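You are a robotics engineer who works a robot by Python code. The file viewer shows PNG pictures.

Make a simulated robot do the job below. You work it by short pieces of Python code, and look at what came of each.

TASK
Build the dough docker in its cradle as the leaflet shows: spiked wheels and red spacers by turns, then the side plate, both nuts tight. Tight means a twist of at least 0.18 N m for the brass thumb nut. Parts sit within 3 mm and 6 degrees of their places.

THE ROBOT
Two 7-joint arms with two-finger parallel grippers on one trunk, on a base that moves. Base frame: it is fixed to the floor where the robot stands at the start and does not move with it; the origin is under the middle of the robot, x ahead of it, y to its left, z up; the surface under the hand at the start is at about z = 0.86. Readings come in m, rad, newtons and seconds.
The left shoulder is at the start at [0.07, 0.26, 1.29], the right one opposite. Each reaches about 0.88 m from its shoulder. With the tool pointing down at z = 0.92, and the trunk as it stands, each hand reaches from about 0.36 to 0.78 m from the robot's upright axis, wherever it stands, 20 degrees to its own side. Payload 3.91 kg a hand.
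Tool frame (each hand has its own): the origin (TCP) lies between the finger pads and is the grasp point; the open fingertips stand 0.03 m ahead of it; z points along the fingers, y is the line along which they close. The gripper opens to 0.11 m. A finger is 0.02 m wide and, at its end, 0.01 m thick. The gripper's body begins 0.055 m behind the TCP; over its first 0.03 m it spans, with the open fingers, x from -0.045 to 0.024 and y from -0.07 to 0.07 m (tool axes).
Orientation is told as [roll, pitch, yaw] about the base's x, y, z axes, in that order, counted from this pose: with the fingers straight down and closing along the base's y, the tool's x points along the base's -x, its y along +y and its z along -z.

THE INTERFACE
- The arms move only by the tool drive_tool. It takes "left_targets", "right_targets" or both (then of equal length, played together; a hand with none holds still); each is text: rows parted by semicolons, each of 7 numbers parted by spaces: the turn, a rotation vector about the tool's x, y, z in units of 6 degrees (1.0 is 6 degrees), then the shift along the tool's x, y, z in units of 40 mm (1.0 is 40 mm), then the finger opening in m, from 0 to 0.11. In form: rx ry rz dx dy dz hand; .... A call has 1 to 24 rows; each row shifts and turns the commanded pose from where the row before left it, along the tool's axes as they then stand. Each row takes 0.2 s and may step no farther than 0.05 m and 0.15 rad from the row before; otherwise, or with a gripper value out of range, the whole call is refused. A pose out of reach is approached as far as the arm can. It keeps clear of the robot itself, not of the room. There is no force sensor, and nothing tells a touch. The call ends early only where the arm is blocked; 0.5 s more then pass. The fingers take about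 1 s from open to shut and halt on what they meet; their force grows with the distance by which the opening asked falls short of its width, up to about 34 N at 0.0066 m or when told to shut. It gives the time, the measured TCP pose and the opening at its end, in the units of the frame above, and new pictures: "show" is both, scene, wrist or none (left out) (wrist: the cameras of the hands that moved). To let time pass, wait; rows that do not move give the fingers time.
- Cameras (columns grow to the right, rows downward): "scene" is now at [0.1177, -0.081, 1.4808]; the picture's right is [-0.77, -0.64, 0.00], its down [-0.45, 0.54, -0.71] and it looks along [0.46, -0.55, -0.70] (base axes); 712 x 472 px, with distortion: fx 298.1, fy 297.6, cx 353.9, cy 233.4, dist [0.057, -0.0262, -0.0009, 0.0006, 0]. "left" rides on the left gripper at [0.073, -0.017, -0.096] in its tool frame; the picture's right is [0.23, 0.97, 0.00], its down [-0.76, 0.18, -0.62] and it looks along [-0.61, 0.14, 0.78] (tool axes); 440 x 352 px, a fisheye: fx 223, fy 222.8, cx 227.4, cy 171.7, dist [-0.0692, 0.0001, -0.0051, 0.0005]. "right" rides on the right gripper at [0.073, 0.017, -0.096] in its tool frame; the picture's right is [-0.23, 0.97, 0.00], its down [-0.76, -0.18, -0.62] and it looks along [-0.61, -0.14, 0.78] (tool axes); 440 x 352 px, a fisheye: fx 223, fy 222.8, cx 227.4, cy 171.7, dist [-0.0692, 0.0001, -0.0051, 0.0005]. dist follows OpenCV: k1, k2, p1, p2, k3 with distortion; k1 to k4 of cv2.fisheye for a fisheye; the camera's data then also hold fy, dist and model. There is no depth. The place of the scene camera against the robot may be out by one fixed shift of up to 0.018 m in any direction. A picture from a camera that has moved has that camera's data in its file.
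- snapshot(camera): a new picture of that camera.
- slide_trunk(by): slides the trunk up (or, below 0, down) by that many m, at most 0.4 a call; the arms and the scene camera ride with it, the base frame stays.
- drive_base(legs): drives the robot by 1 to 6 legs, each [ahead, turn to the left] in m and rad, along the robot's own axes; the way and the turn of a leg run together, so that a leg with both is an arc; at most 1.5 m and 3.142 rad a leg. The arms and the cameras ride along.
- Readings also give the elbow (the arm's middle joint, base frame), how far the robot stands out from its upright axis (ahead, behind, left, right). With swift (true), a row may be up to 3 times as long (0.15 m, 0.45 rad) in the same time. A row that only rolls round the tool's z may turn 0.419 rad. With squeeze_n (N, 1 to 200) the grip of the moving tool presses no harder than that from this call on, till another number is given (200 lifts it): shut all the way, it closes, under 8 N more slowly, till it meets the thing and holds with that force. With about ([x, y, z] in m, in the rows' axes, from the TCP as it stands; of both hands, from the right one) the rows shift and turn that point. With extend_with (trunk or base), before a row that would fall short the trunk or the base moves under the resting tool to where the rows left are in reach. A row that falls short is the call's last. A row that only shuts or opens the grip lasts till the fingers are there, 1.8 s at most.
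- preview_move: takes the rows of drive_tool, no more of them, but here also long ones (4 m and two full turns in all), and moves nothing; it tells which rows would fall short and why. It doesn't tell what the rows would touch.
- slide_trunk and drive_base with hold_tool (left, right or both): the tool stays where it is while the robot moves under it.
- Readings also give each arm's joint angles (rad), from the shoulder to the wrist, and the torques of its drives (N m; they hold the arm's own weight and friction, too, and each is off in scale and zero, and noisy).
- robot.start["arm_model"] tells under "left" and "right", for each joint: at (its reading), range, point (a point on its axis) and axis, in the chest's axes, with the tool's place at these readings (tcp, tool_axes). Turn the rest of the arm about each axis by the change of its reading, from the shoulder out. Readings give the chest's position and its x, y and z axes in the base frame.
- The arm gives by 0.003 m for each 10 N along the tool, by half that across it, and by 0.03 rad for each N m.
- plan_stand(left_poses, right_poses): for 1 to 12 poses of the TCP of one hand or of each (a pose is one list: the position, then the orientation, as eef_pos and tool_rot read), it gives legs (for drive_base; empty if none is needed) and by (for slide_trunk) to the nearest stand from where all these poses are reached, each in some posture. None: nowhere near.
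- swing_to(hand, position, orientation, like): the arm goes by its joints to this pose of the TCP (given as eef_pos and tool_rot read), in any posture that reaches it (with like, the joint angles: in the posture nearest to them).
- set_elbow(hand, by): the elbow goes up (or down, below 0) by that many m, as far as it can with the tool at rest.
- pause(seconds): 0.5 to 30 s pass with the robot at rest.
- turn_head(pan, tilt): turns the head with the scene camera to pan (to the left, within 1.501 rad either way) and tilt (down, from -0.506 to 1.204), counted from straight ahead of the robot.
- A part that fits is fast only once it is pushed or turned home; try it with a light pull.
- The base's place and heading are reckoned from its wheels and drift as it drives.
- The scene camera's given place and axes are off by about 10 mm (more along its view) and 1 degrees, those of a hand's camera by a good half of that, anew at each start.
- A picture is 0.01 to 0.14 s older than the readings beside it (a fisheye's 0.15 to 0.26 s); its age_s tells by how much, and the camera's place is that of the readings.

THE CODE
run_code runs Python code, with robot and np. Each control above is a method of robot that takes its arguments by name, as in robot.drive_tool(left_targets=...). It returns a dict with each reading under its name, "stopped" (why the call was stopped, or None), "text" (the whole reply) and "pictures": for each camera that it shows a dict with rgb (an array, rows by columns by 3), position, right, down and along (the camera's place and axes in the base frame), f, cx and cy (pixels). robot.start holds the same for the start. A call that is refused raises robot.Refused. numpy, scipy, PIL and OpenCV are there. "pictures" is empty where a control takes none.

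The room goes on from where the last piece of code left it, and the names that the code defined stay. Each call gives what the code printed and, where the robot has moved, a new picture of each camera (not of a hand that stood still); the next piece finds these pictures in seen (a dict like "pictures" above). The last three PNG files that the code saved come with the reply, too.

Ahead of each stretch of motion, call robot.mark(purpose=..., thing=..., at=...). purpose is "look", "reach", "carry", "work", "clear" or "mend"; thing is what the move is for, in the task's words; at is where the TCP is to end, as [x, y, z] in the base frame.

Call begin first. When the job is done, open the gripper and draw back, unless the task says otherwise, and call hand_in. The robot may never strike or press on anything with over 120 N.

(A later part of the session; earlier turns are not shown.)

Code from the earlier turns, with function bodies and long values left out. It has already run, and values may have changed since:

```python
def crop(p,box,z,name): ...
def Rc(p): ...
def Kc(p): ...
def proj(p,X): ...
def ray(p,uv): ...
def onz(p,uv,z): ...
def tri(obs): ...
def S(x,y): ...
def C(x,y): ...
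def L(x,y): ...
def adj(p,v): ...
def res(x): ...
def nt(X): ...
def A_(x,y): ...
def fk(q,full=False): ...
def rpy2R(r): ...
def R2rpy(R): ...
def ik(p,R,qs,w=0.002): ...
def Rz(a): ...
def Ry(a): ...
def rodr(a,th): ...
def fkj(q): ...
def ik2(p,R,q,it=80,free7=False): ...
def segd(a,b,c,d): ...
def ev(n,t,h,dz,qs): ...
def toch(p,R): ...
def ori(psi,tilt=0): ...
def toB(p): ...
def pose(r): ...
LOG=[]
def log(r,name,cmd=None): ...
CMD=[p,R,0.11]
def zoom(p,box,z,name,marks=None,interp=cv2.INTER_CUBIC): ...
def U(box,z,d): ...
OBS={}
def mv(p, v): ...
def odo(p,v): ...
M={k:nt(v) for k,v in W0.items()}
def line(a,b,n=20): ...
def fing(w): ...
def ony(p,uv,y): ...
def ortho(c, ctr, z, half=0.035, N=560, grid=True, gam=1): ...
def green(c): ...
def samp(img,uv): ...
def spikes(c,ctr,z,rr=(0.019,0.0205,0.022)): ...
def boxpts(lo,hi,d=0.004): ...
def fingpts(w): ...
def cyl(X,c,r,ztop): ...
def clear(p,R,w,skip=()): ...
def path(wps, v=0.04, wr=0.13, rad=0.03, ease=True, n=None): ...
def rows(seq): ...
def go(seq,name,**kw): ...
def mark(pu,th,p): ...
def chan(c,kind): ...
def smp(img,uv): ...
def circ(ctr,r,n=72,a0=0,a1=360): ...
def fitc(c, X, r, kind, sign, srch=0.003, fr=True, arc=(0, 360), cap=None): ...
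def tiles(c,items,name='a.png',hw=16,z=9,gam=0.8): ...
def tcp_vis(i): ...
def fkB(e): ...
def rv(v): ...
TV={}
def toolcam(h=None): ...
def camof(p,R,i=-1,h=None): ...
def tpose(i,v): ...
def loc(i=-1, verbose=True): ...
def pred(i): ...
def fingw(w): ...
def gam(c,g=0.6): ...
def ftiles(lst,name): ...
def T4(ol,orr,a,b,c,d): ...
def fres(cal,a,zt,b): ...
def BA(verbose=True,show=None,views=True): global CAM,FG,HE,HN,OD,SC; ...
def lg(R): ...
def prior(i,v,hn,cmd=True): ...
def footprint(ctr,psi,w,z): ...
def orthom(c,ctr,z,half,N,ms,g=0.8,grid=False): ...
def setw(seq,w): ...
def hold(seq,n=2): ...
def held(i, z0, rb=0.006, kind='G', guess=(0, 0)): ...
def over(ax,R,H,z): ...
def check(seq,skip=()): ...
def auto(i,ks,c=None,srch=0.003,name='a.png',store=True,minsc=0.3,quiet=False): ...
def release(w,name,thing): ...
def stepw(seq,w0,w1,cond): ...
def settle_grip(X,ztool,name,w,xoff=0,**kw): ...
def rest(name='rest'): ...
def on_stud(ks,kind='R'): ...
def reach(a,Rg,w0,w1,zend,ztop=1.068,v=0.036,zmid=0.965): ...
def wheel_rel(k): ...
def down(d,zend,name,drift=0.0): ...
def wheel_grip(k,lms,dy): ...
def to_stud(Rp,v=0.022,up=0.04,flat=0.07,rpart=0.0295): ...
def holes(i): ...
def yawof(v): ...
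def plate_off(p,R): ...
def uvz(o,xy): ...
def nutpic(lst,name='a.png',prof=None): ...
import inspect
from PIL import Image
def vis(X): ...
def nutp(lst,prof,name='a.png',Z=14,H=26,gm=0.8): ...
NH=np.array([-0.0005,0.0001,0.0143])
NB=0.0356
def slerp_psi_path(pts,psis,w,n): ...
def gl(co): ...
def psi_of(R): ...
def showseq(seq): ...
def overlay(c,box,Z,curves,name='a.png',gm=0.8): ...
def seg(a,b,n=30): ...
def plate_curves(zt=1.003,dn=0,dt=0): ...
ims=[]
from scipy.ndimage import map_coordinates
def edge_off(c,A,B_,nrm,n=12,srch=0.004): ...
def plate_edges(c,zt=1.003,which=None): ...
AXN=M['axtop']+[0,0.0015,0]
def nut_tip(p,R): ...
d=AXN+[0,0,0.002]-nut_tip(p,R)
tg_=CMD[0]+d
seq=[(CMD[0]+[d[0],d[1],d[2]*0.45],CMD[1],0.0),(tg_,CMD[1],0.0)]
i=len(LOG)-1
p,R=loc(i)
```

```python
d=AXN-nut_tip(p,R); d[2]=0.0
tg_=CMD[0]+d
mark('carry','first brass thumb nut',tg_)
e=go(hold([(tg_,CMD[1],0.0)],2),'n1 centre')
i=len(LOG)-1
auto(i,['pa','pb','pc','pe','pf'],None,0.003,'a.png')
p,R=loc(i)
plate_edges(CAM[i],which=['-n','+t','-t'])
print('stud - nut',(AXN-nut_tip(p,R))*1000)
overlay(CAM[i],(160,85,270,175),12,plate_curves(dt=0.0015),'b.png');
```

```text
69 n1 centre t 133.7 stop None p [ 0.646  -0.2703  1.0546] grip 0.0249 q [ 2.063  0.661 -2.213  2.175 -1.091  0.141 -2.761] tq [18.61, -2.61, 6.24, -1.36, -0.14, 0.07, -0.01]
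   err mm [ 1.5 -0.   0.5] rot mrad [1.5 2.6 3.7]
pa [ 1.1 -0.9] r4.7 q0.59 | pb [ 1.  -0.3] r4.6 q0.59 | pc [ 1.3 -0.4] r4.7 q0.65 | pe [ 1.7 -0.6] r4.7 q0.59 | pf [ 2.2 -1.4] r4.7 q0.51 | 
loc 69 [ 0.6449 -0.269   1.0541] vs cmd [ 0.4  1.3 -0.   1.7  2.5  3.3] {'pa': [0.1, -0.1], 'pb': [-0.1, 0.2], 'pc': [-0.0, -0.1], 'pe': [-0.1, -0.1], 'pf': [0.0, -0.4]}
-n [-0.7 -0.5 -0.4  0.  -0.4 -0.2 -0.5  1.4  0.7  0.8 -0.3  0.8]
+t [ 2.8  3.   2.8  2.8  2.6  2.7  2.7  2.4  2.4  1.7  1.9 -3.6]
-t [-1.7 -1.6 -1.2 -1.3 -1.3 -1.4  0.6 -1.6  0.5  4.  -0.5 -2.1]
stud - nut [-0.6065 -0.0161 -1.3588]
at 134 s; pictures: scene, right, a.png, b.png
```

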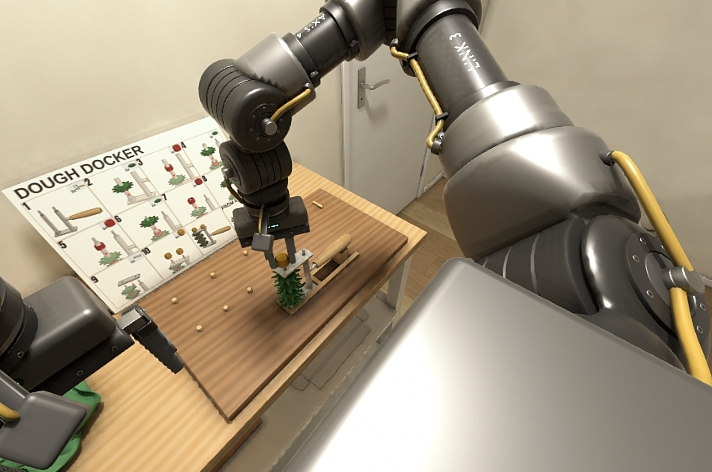

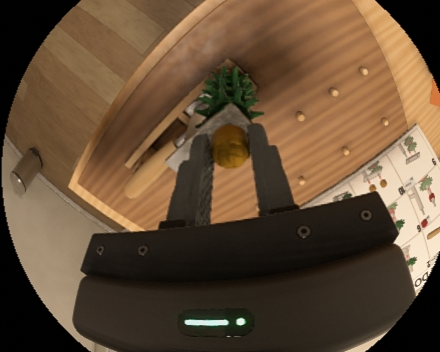

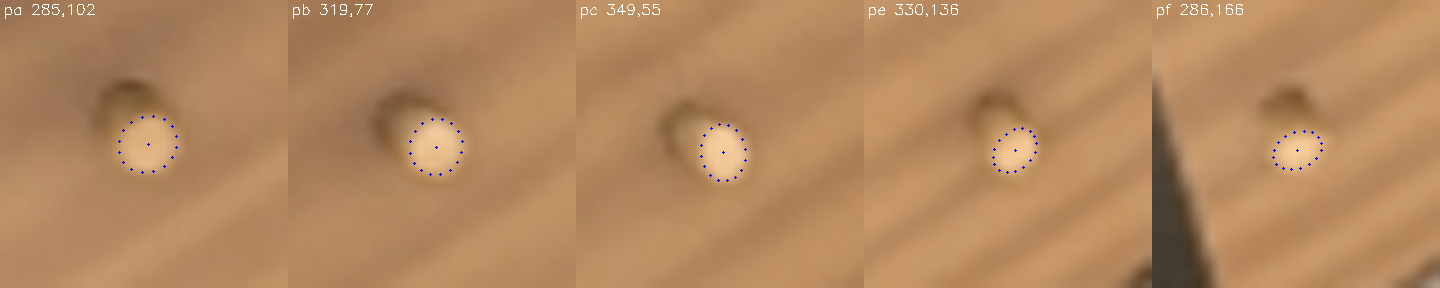

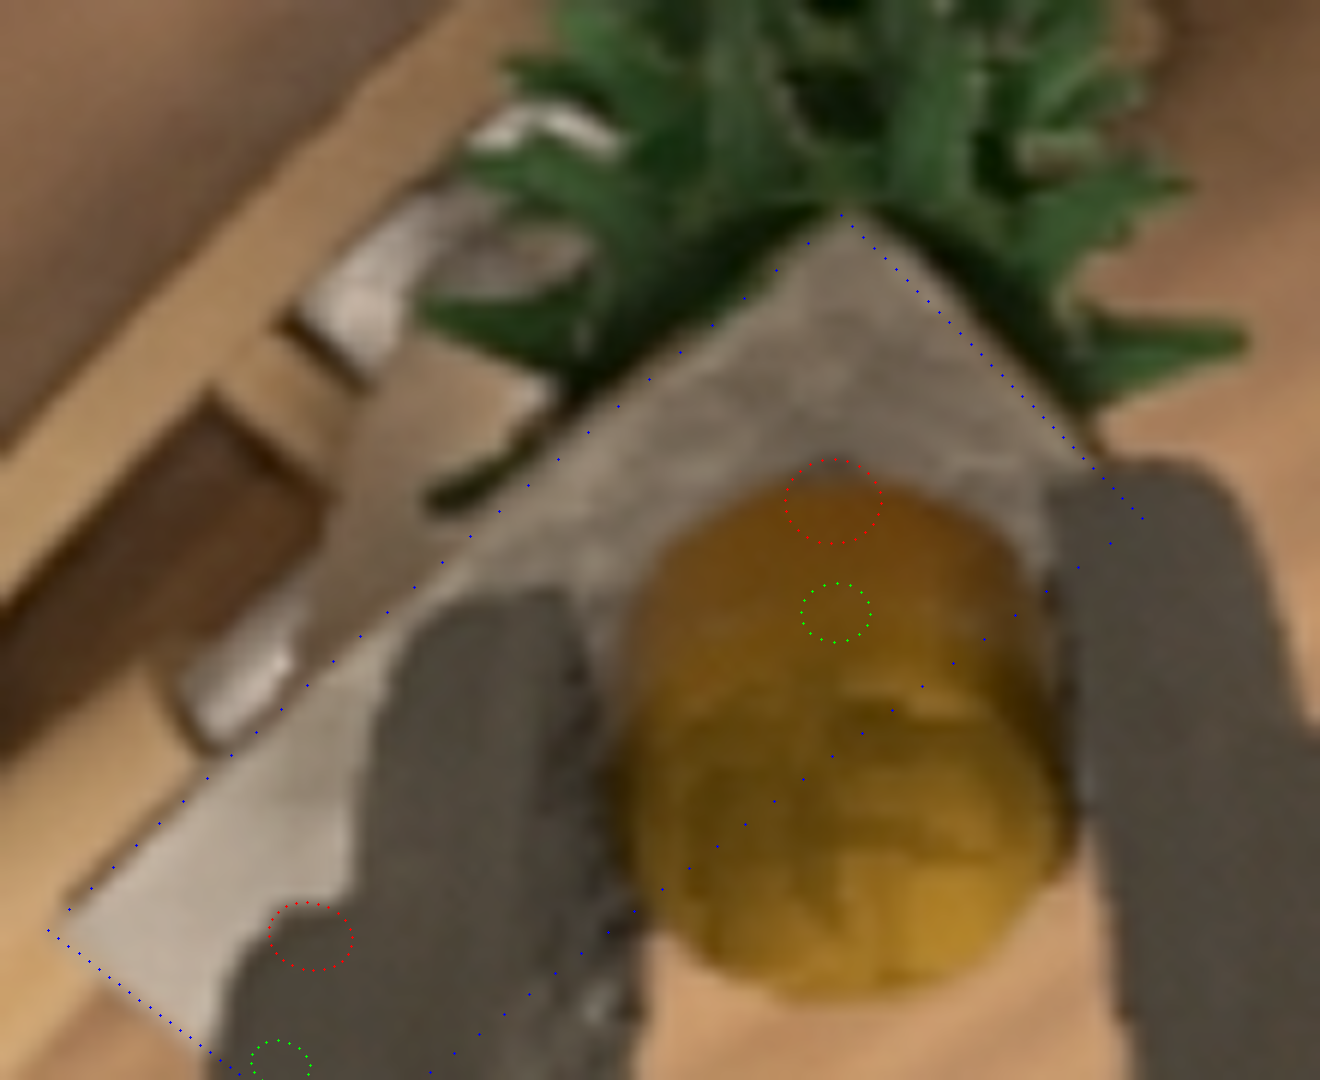

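```python
tg_=CMD[0]+[-0.0003,0,-0.0065]
mark('carry','first brass thumb nut',tg_)
seq=[(CMD[0]+[-0.0003,0,-0.003],CMD[1],0.0),(tg_,CMD[1],0.0)]
e=go(hold(seq,2),'n1 lower')
def look(keys=('pa','pb','pc','pe','pf'),dt=0.0015,name='b.png'):
    i=len(LOG)-1
    auto(i,list(keys),None,0.003,'a.png')
    p,R=loc(i)
    plate_edges(CAM[i],which=['-n','+t','-t'])
    overlay(CAM[i],(160,85,290,185),10,plate_curves(dt=dt),name)
    return i,p,R
i,p,R=look()
print('stud - nut',(AXN-nut_tip(p,R))*1000)
```

```text
70 n1 lower t 134.6 stop None p [ 0.6455 -0.2709  1.0479] grip 0.0249 q [ 2.046  0.663 -2.218  2.171 -1.087  0.124 -2.766] tq [18.02, -3.04, 6.07, -0.59, -0.08, 0.04, 0.05]
   err mm [ 1.3 -0.6  0.3] rot mrad [1.  1.7 3.7]
pa [ 0.3 -0.5] r4.8 q0.58 | pb [ 0.6 -0.1] r4.7 q0.62 | pc [ 0.8 -0.2] r4.7 q0.65 | pe [1. 0.] r4.8 q0.56 | pf [ 1.2 -0.7] r4.6 q0.49 | 
loc 70 [ 0.645  -0.2699  1.0471] vs cmd [ 0.8  0.3 -0.5  0.7  1.3  3.4] {'pa': [0.2, 0.1], 'pb': [-0.0, 0.0], 'pc': [0.0, -0.1], 'pe': [-0.2, 0.0], 'pf': [-0.0, -0.2]}
-n [-0.8 -0.5  0.8 -0.5  3.6  0.7  2.5  1.2  0.7  1.2  0.6  0.4]
+t [ 3.2  2.8  2.8  3.   2.9  3.   3.   2.9  3.   2.8 -0.1  0.3]
-t [-2.5 -2.2 -1.8 -1.7 -1.9 -1.5  1.9  4.   1.2  2.8  1.2  0.2]
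stud - nut [-0.797   0.9646  5.6647]
at 135 s; pictures: scene, right, a.png, b.png
```

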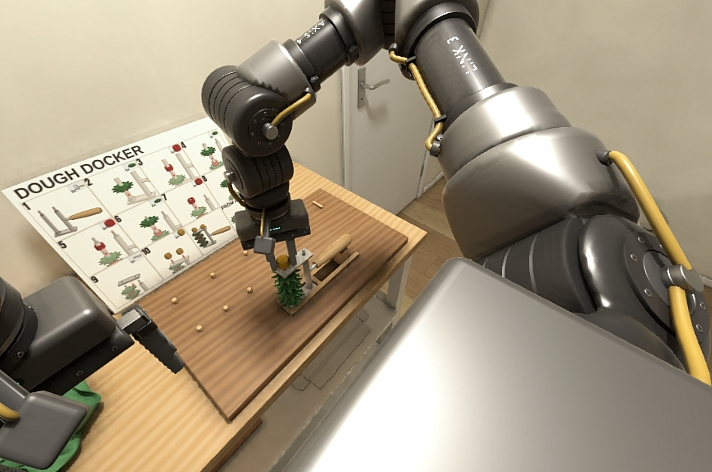

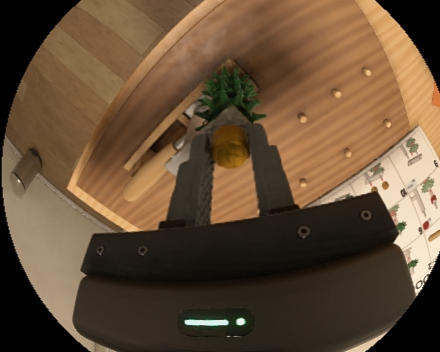

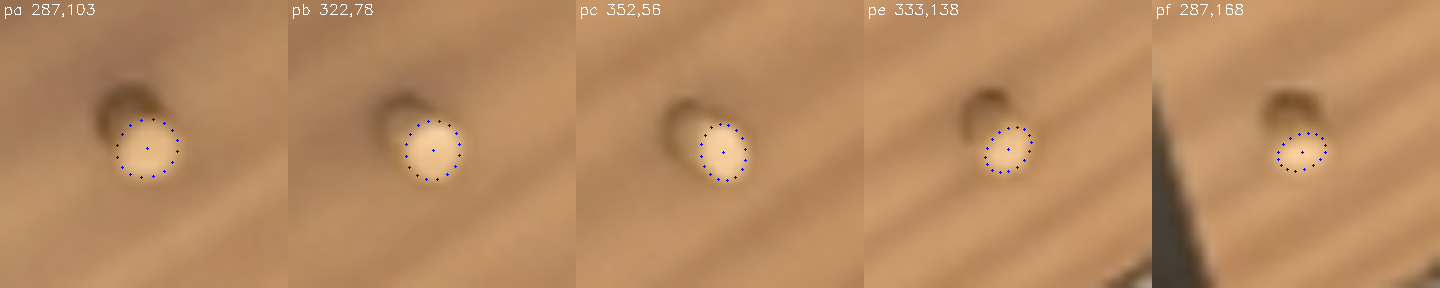

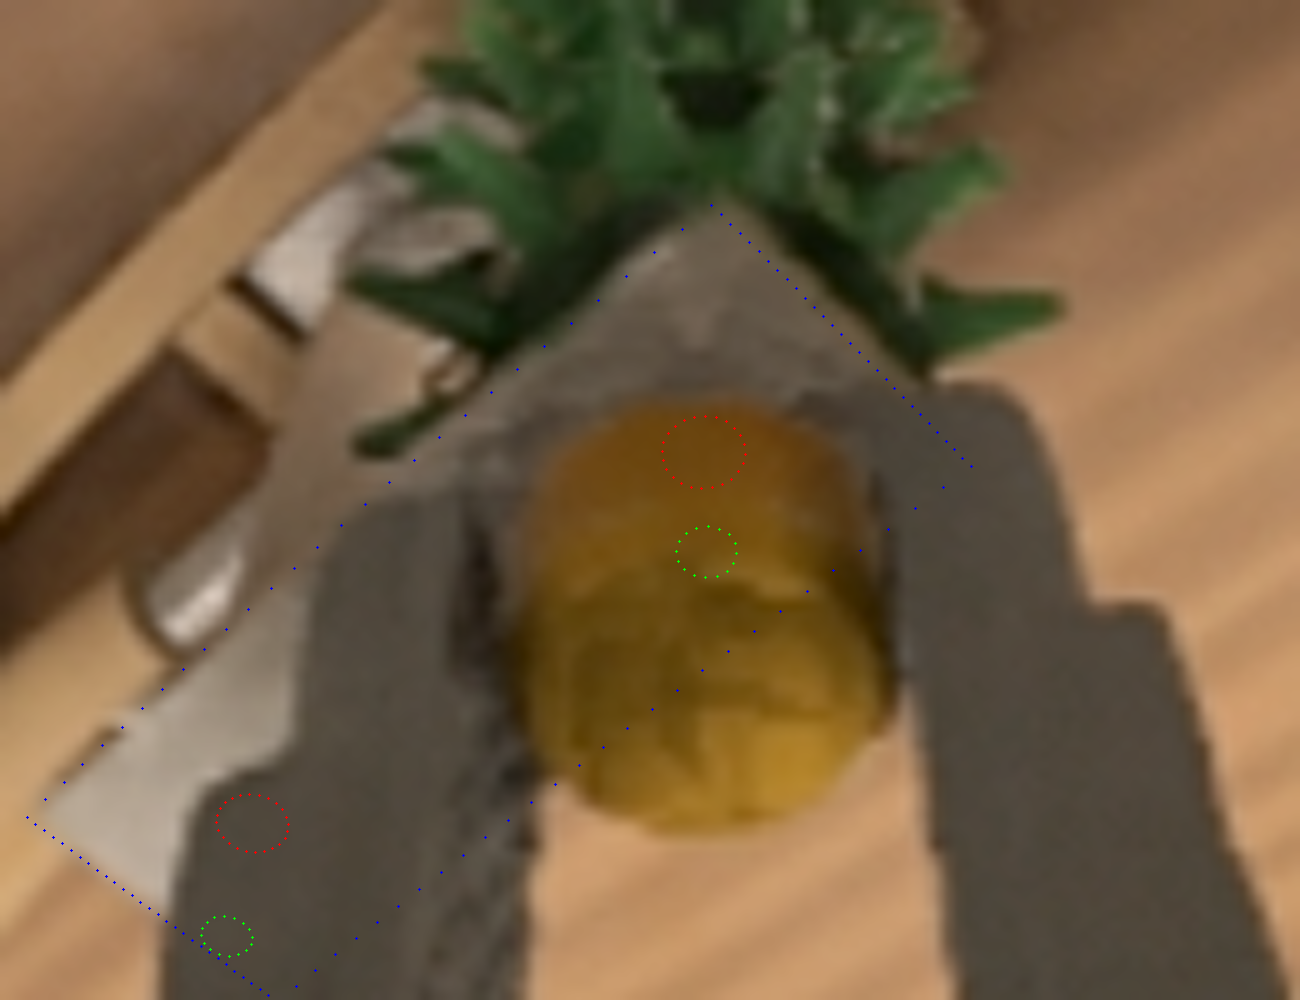

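```python
tg_=CMD[0]+[-0.0005,0.0005,-0.004]
mark('carry','first brass thumb nut',tg_)
e=go(hold([(tg_,CMD[1],0.0)],2),'n1 lower 2')
i,p,R=look()
print('stud - nut',(AXN-nut_tip(p,R))*1000)
```

```text
71 n1 lower 2 t 135.3 stop None p [ 0.6457 -0.2709  1.0437] grip 0.0249 q [ 2.039  0.661 -2.218  2.171 -1.084  0.117 -2.763] tq [18.06, -2.99, 5.92, -0.65, 0.03, -0.01, 0.03]
   err mm [ 2.  -1.1  0.1] rot mrad [1.5 2.6 3.7]
pa [ 0.6 -0.5] r4.8 q0.55 | pb [ 0.5 -0.4] r4.7 q0.60 | pc [ 0.3 -0.7] r4.7 q0.63 | pe [ 0.2 -0.3] r4.8 q0.61 | pf [ 1.  -0.8] r4.8 q0.57 | 
loc 71 [ 0.6448 -0.2693  1.044 ] vs cmd [1.2 0.5 0.4 1.3 3.  3.4] {'pa': [-0.1, -0.1], 'pb': [-0.0, -0.0], 'pc': [0.2, -0.0], 'pe': [-0.0, 0.2], 'pf': [-0.0, -0.2]}
-n [-1.  -0.9 -0.6 -0.5  3.7  0.1 -0.6  1.1  0.8  0.8 -0.6  0.7]
+t [ 1.9  3.2  2.2  1.6  1.5  2.9  3.   3.   3.8  2.4 -4.   2.7]
-t [-1.4 -2.1 -2.1 -2.1 -2.2 -1.7  0.7 -1.9  0.7  3.5  0.4 -3.2]
stud - nut [-0.5722  0.3186  8.7574]
at 135 s; pictures: scene, right, a.png, b.png
```

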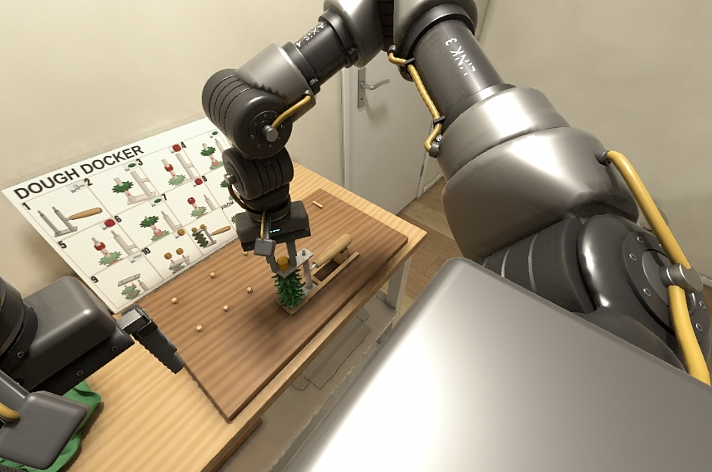

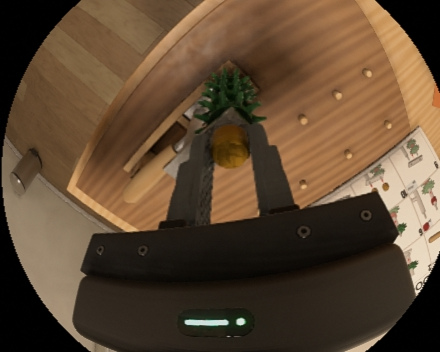

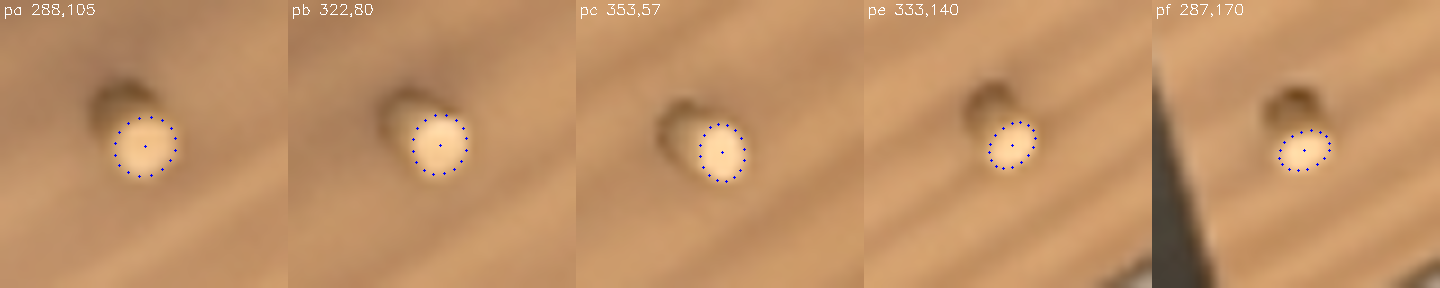

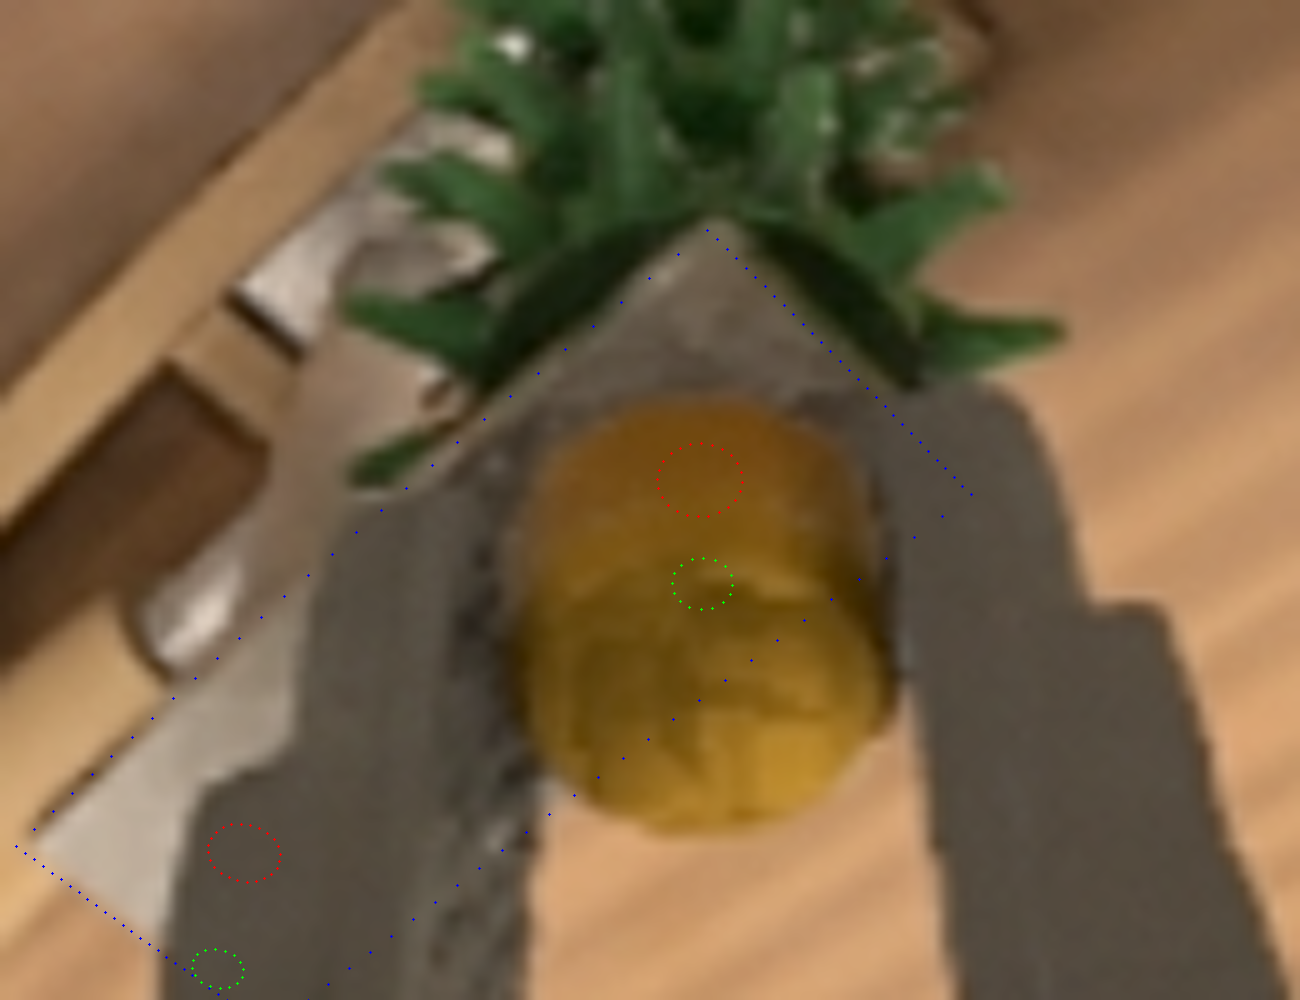

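```python
tg_=CMD[0]+[0,0,-0.0035]
mark('carry','first brass thumb nut',tg_)
e=go(hold([(tg_,CMD[1],0.0)],2),'n1 lower 3')
i,p,R=look()
print('stud - nut',(AXN-nut_tip(p,R))*1000)
zoom(LOG[i]['scene'],(255,225,335,315),12,'c.png')
```

```text
72 n1 lower 3 t 136.0 stop None p [ 0.6433 -0.2702  1.0422] grip 0.0249 q [ 2.032  0.66  -2.218  2.171 -1.084  0.108 -2.761] tq [16.26, -3.52, 5.3, -0.34, 0.41, 0.29, 0.05]
   err mm [-0.4 -0.4  2.1] rot mrad [ 0.9 -0.5  3.7]
pa [ 0.3 -0.5] r4.7 q0.57 | pb [ 0.2 -0.7] r4.6 q0.63 | pc [ 0.3 -0.7] r4.7 q0.66 | pe [ 0.7 -0.4] r4.8 q0.57 | pf [ 0.8 -0.8] r4.7 q0.55 | 
loc 72 [ 0.6435 -0.2696  1.0417] vs cmd [-0.2  0.2  1.6  0.1 -0.4  3.6] {'pa': [-0.0, 0.1], 'pb': [0.1, -0.0], 'pc': [0.1, -0.1], 'pe': [-0.1, -0.1], 'pf': [-0.0, -0.1]}
-n [ 0.3  0.5  0.5  0.7  0.5 -0.3  0.9  3.9  2.1  2.1  2.4  1.1]
+t [ 3.   2.5  2.9  3.2  3.   3.2  3.2  4.  -2.7 -3.8 -0.4  4. ]
-t [-2.  -1.5 -1.7 -1.8 -1.4 -1.1 -3.1 -0.4  2.8  1.1 -2.3  0. ]
stud - nut [ 0.6409  0.676  11.0344]
at 136 s; pictures: scene, a.png, b.png, c.png
```

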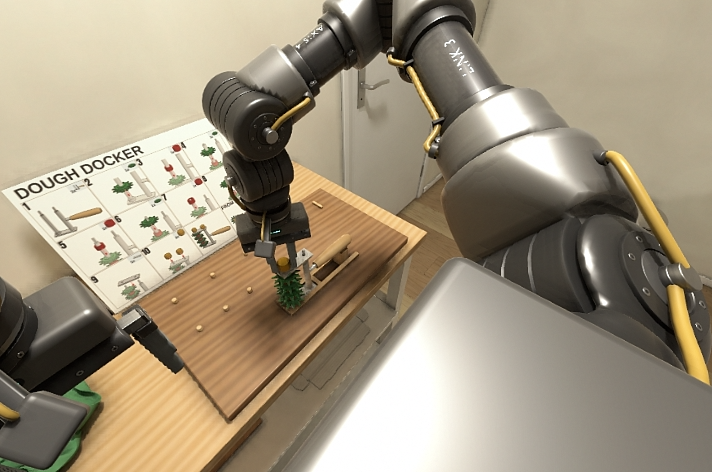

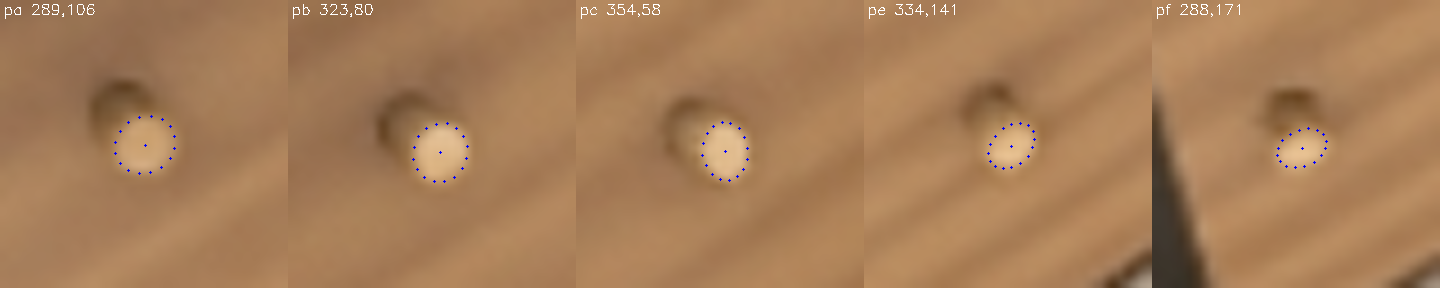

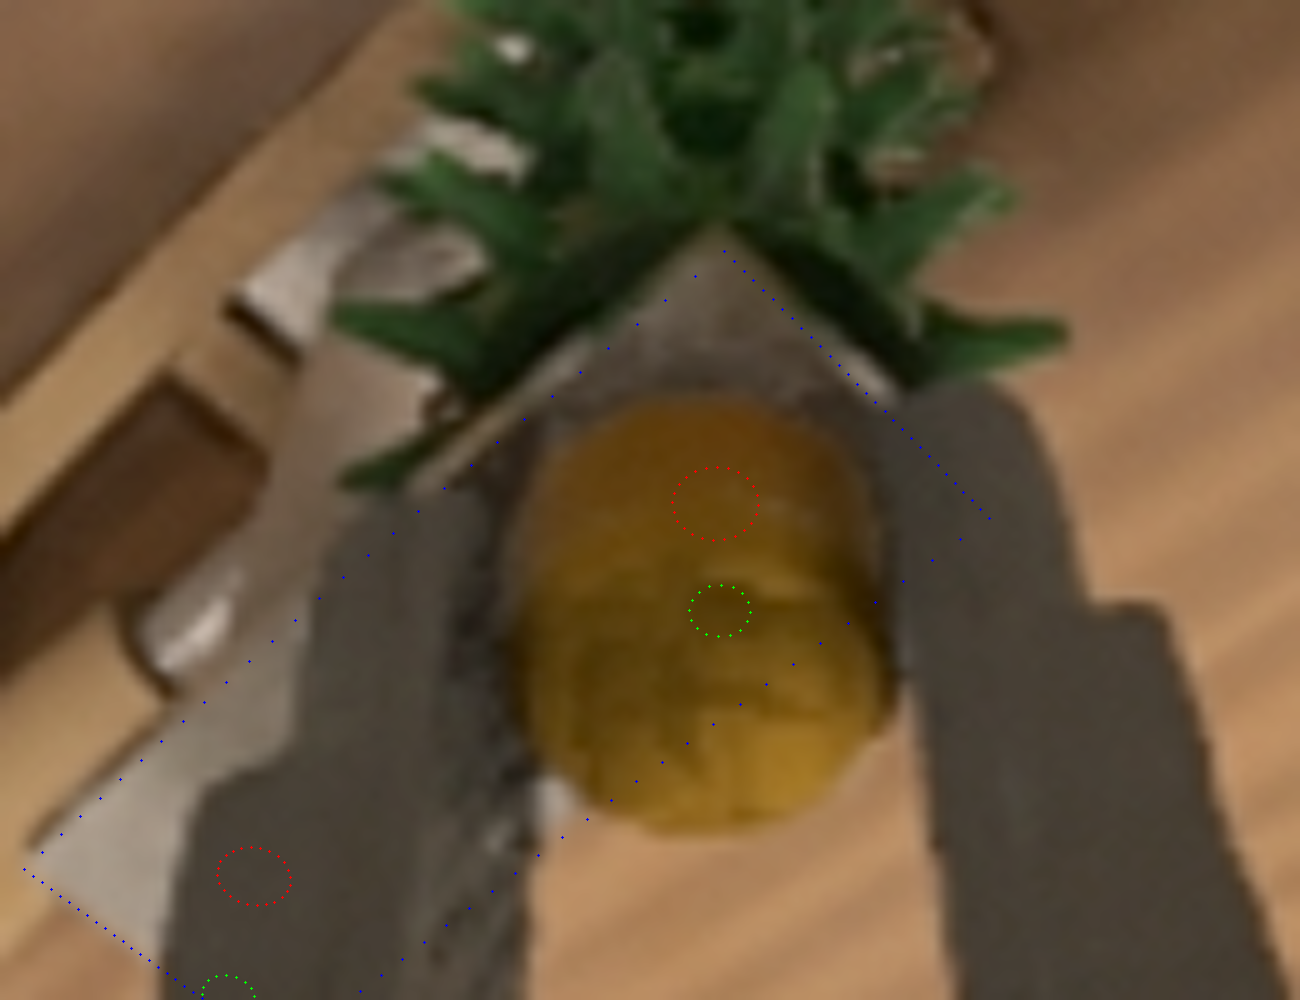

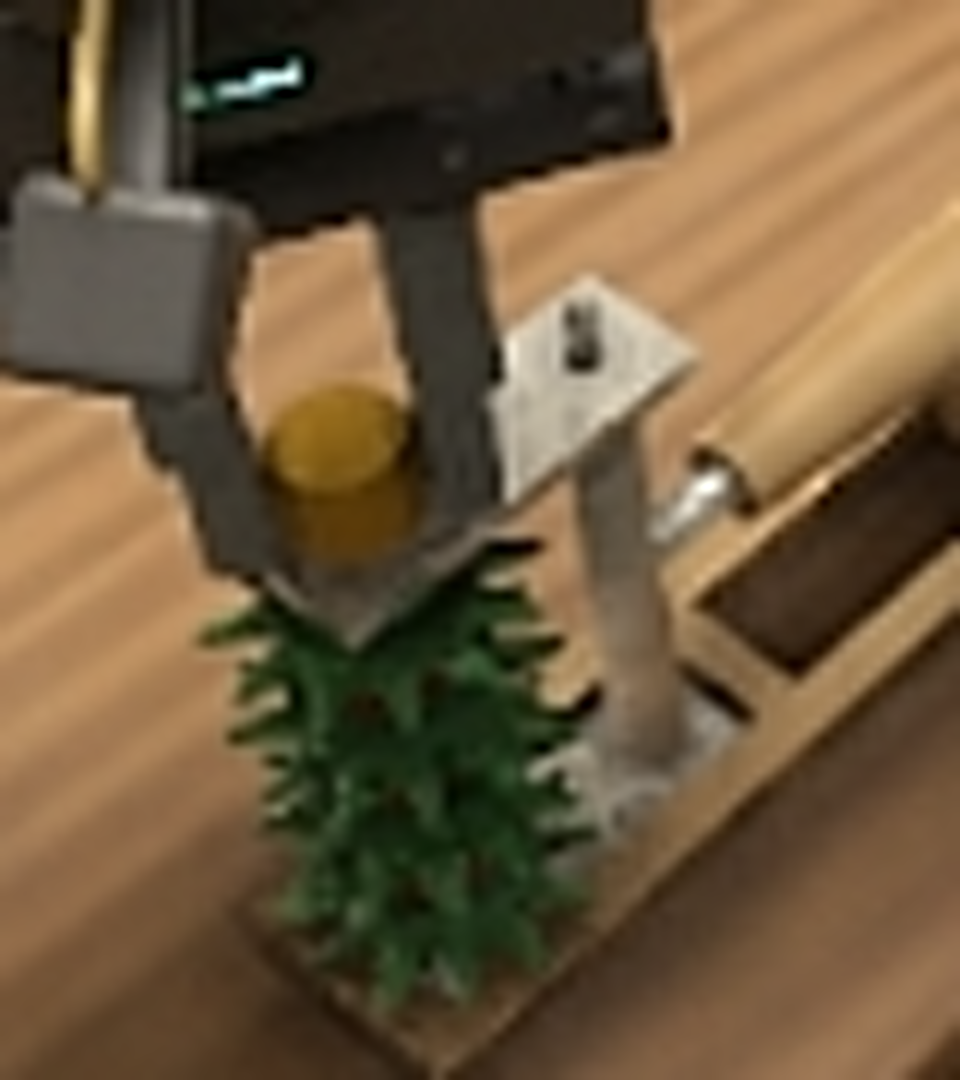

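```python
def turn(deg,feed,step=20,w=0.0,shift=(0,0),nh=None):
    nh=NH if nh is None else nh
    pa_,Ra=CMD[0].copy(),CMD[1].copy(); h=np.array([nh[0],nh[1],0])
    ctr=pa_+Ra@h; ps=psi_of(Ra); n=int(np.ceil(abs(deg)/step-1e-6)); out=[]
    for k in range(1,n+1):
        f_=k/n; Rk=ori(ps-deg*f_)
        out.append((ctr+np.array([shift[0],shift[1],-feed])*f_-Rk@h,Rk,w))
    return out
seq=turn(120,0.0008,shift=(0.0005,0.0003))
mark('work','first brass thumb nut',seq[-1][0])
e=go(hold(seq,1),'n1 turn 1',squeeze_n=26)
i=len(LOG)-1
zoom(LOG[i]['scene'],(255,225,335,315),12,'c.png')
Image.fromarray(LOG[i]['cam']['rgb']).resize((1320,1056),Image.BICUBIC).save('b.png')
```

```text
73 n1 turn 1 t 137.7 stop None p [ 0.6436 -0.2696  1.0419] grip 0.0249 q [ 1.993  0.675 -2.152  2.166 -1.141  0.106 -0.674] tq [16.46, -3.67, 5.81, -0.38, 0.61, -0.19, 0.1]
   err mm [-1.4 -0.3  2.6] rot mrad [-2.   3.5  3.1]
at 138 s; pictures: scene, right, c.png, b.png
```

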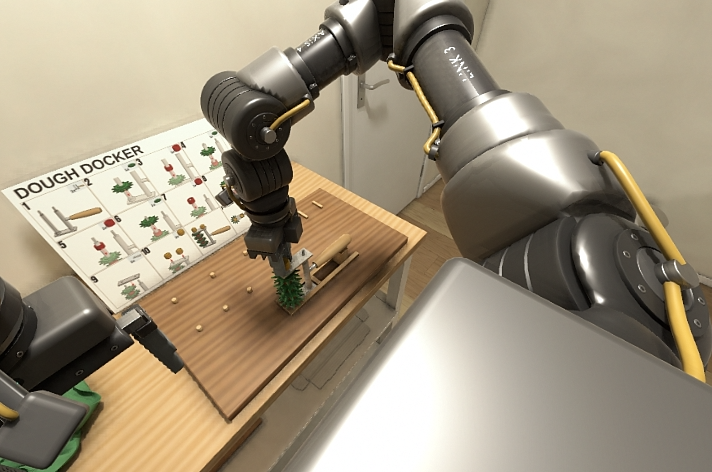

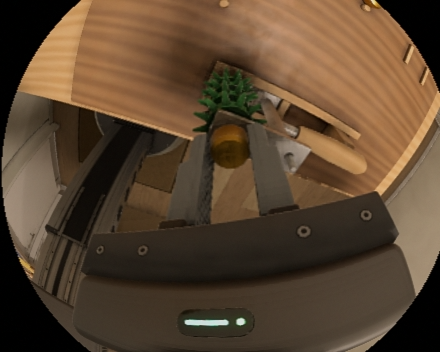

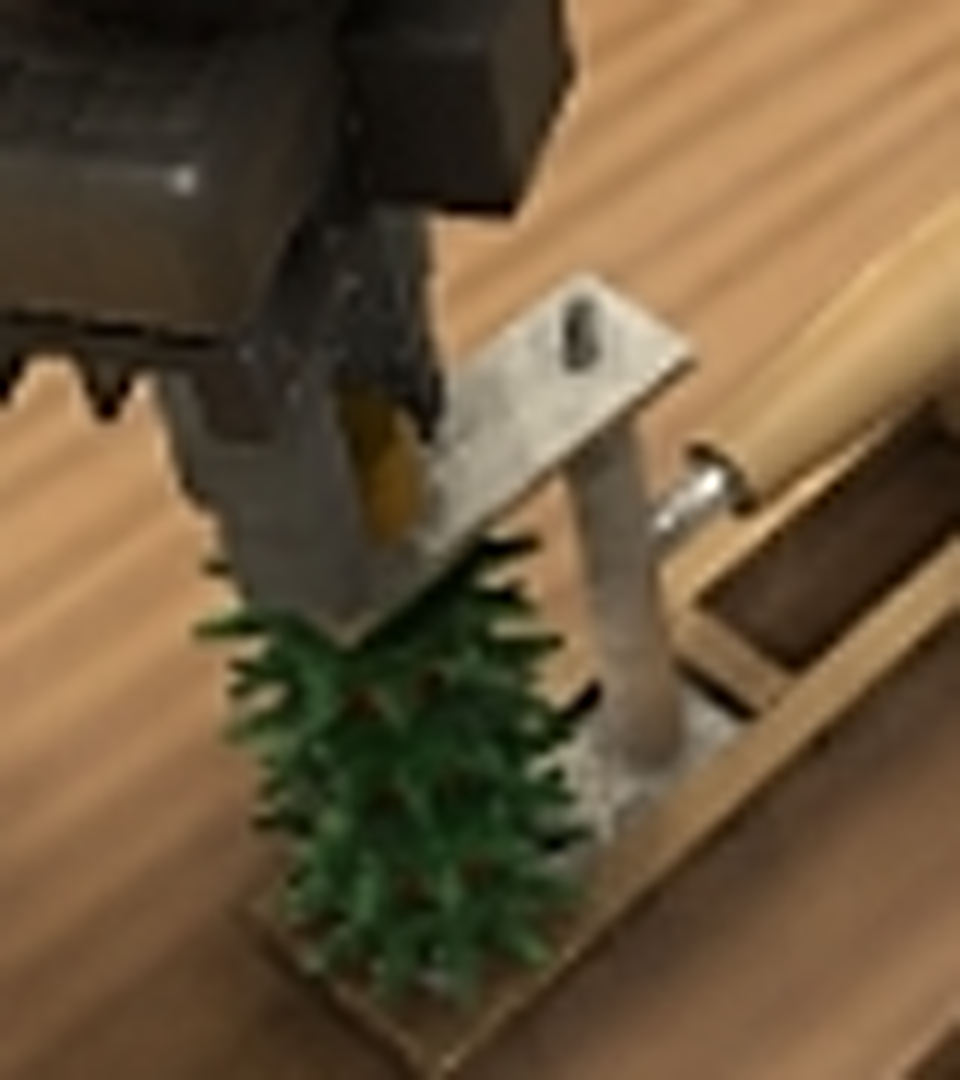

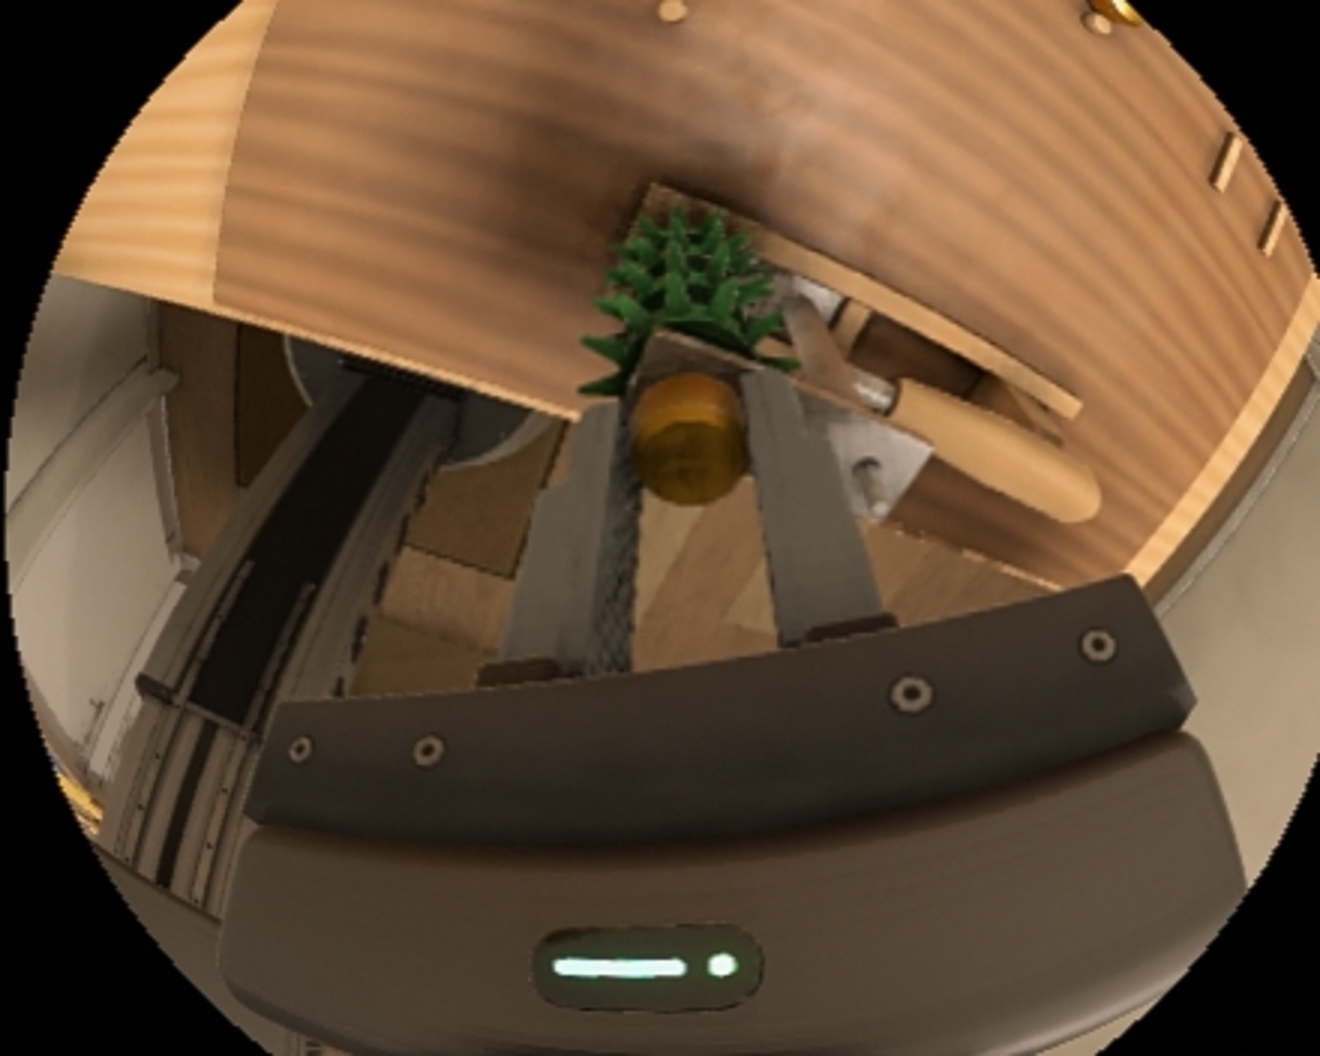

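```python
seq=turn(100,0.0006)
mark('work','first brass thumb nut',seq[-1][0])
e=go(hold(seq,1),'n1 turn 2')
i=len(LOG)-1
zoom(LOG[i]['scene'],(255,225,335,315),12,'c.png')
Image.fromarray(LOG[i]['cam']['rgb']).resize((1320,1056),Image.BICUBIC).save('b.png')
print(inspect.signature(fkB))
for k in range(69,i+1): print(k,LOG[k]['name'],np.round(fkB(LOG[k]['q'])[0],4),np.round(LOG[k]['p'],4),np.round(LOG[k]['cmd'][0],4))
```

```text
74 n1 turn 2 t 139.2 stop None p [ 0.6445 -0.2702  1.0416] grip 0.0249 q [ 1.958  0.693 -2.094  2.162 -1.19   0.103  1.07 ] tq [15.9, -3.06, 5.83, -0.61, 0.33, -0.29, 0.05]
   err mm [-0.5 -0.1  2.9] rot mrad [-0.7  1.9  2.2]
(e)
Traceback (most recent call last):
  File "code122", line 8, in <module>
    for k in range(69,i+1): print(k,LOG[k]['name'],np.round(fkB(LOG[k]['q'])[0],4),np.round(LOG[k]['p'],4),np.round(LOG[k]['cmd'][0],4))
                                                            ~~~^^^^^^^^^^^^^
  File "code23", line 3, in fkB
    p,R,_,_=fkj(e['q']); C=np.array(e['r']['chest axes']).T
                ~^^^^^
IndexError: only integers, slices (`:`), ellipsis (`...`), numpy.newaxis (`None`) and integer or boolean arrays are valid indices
at 139 s; pictures: scene, right, c.png, b.png
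```

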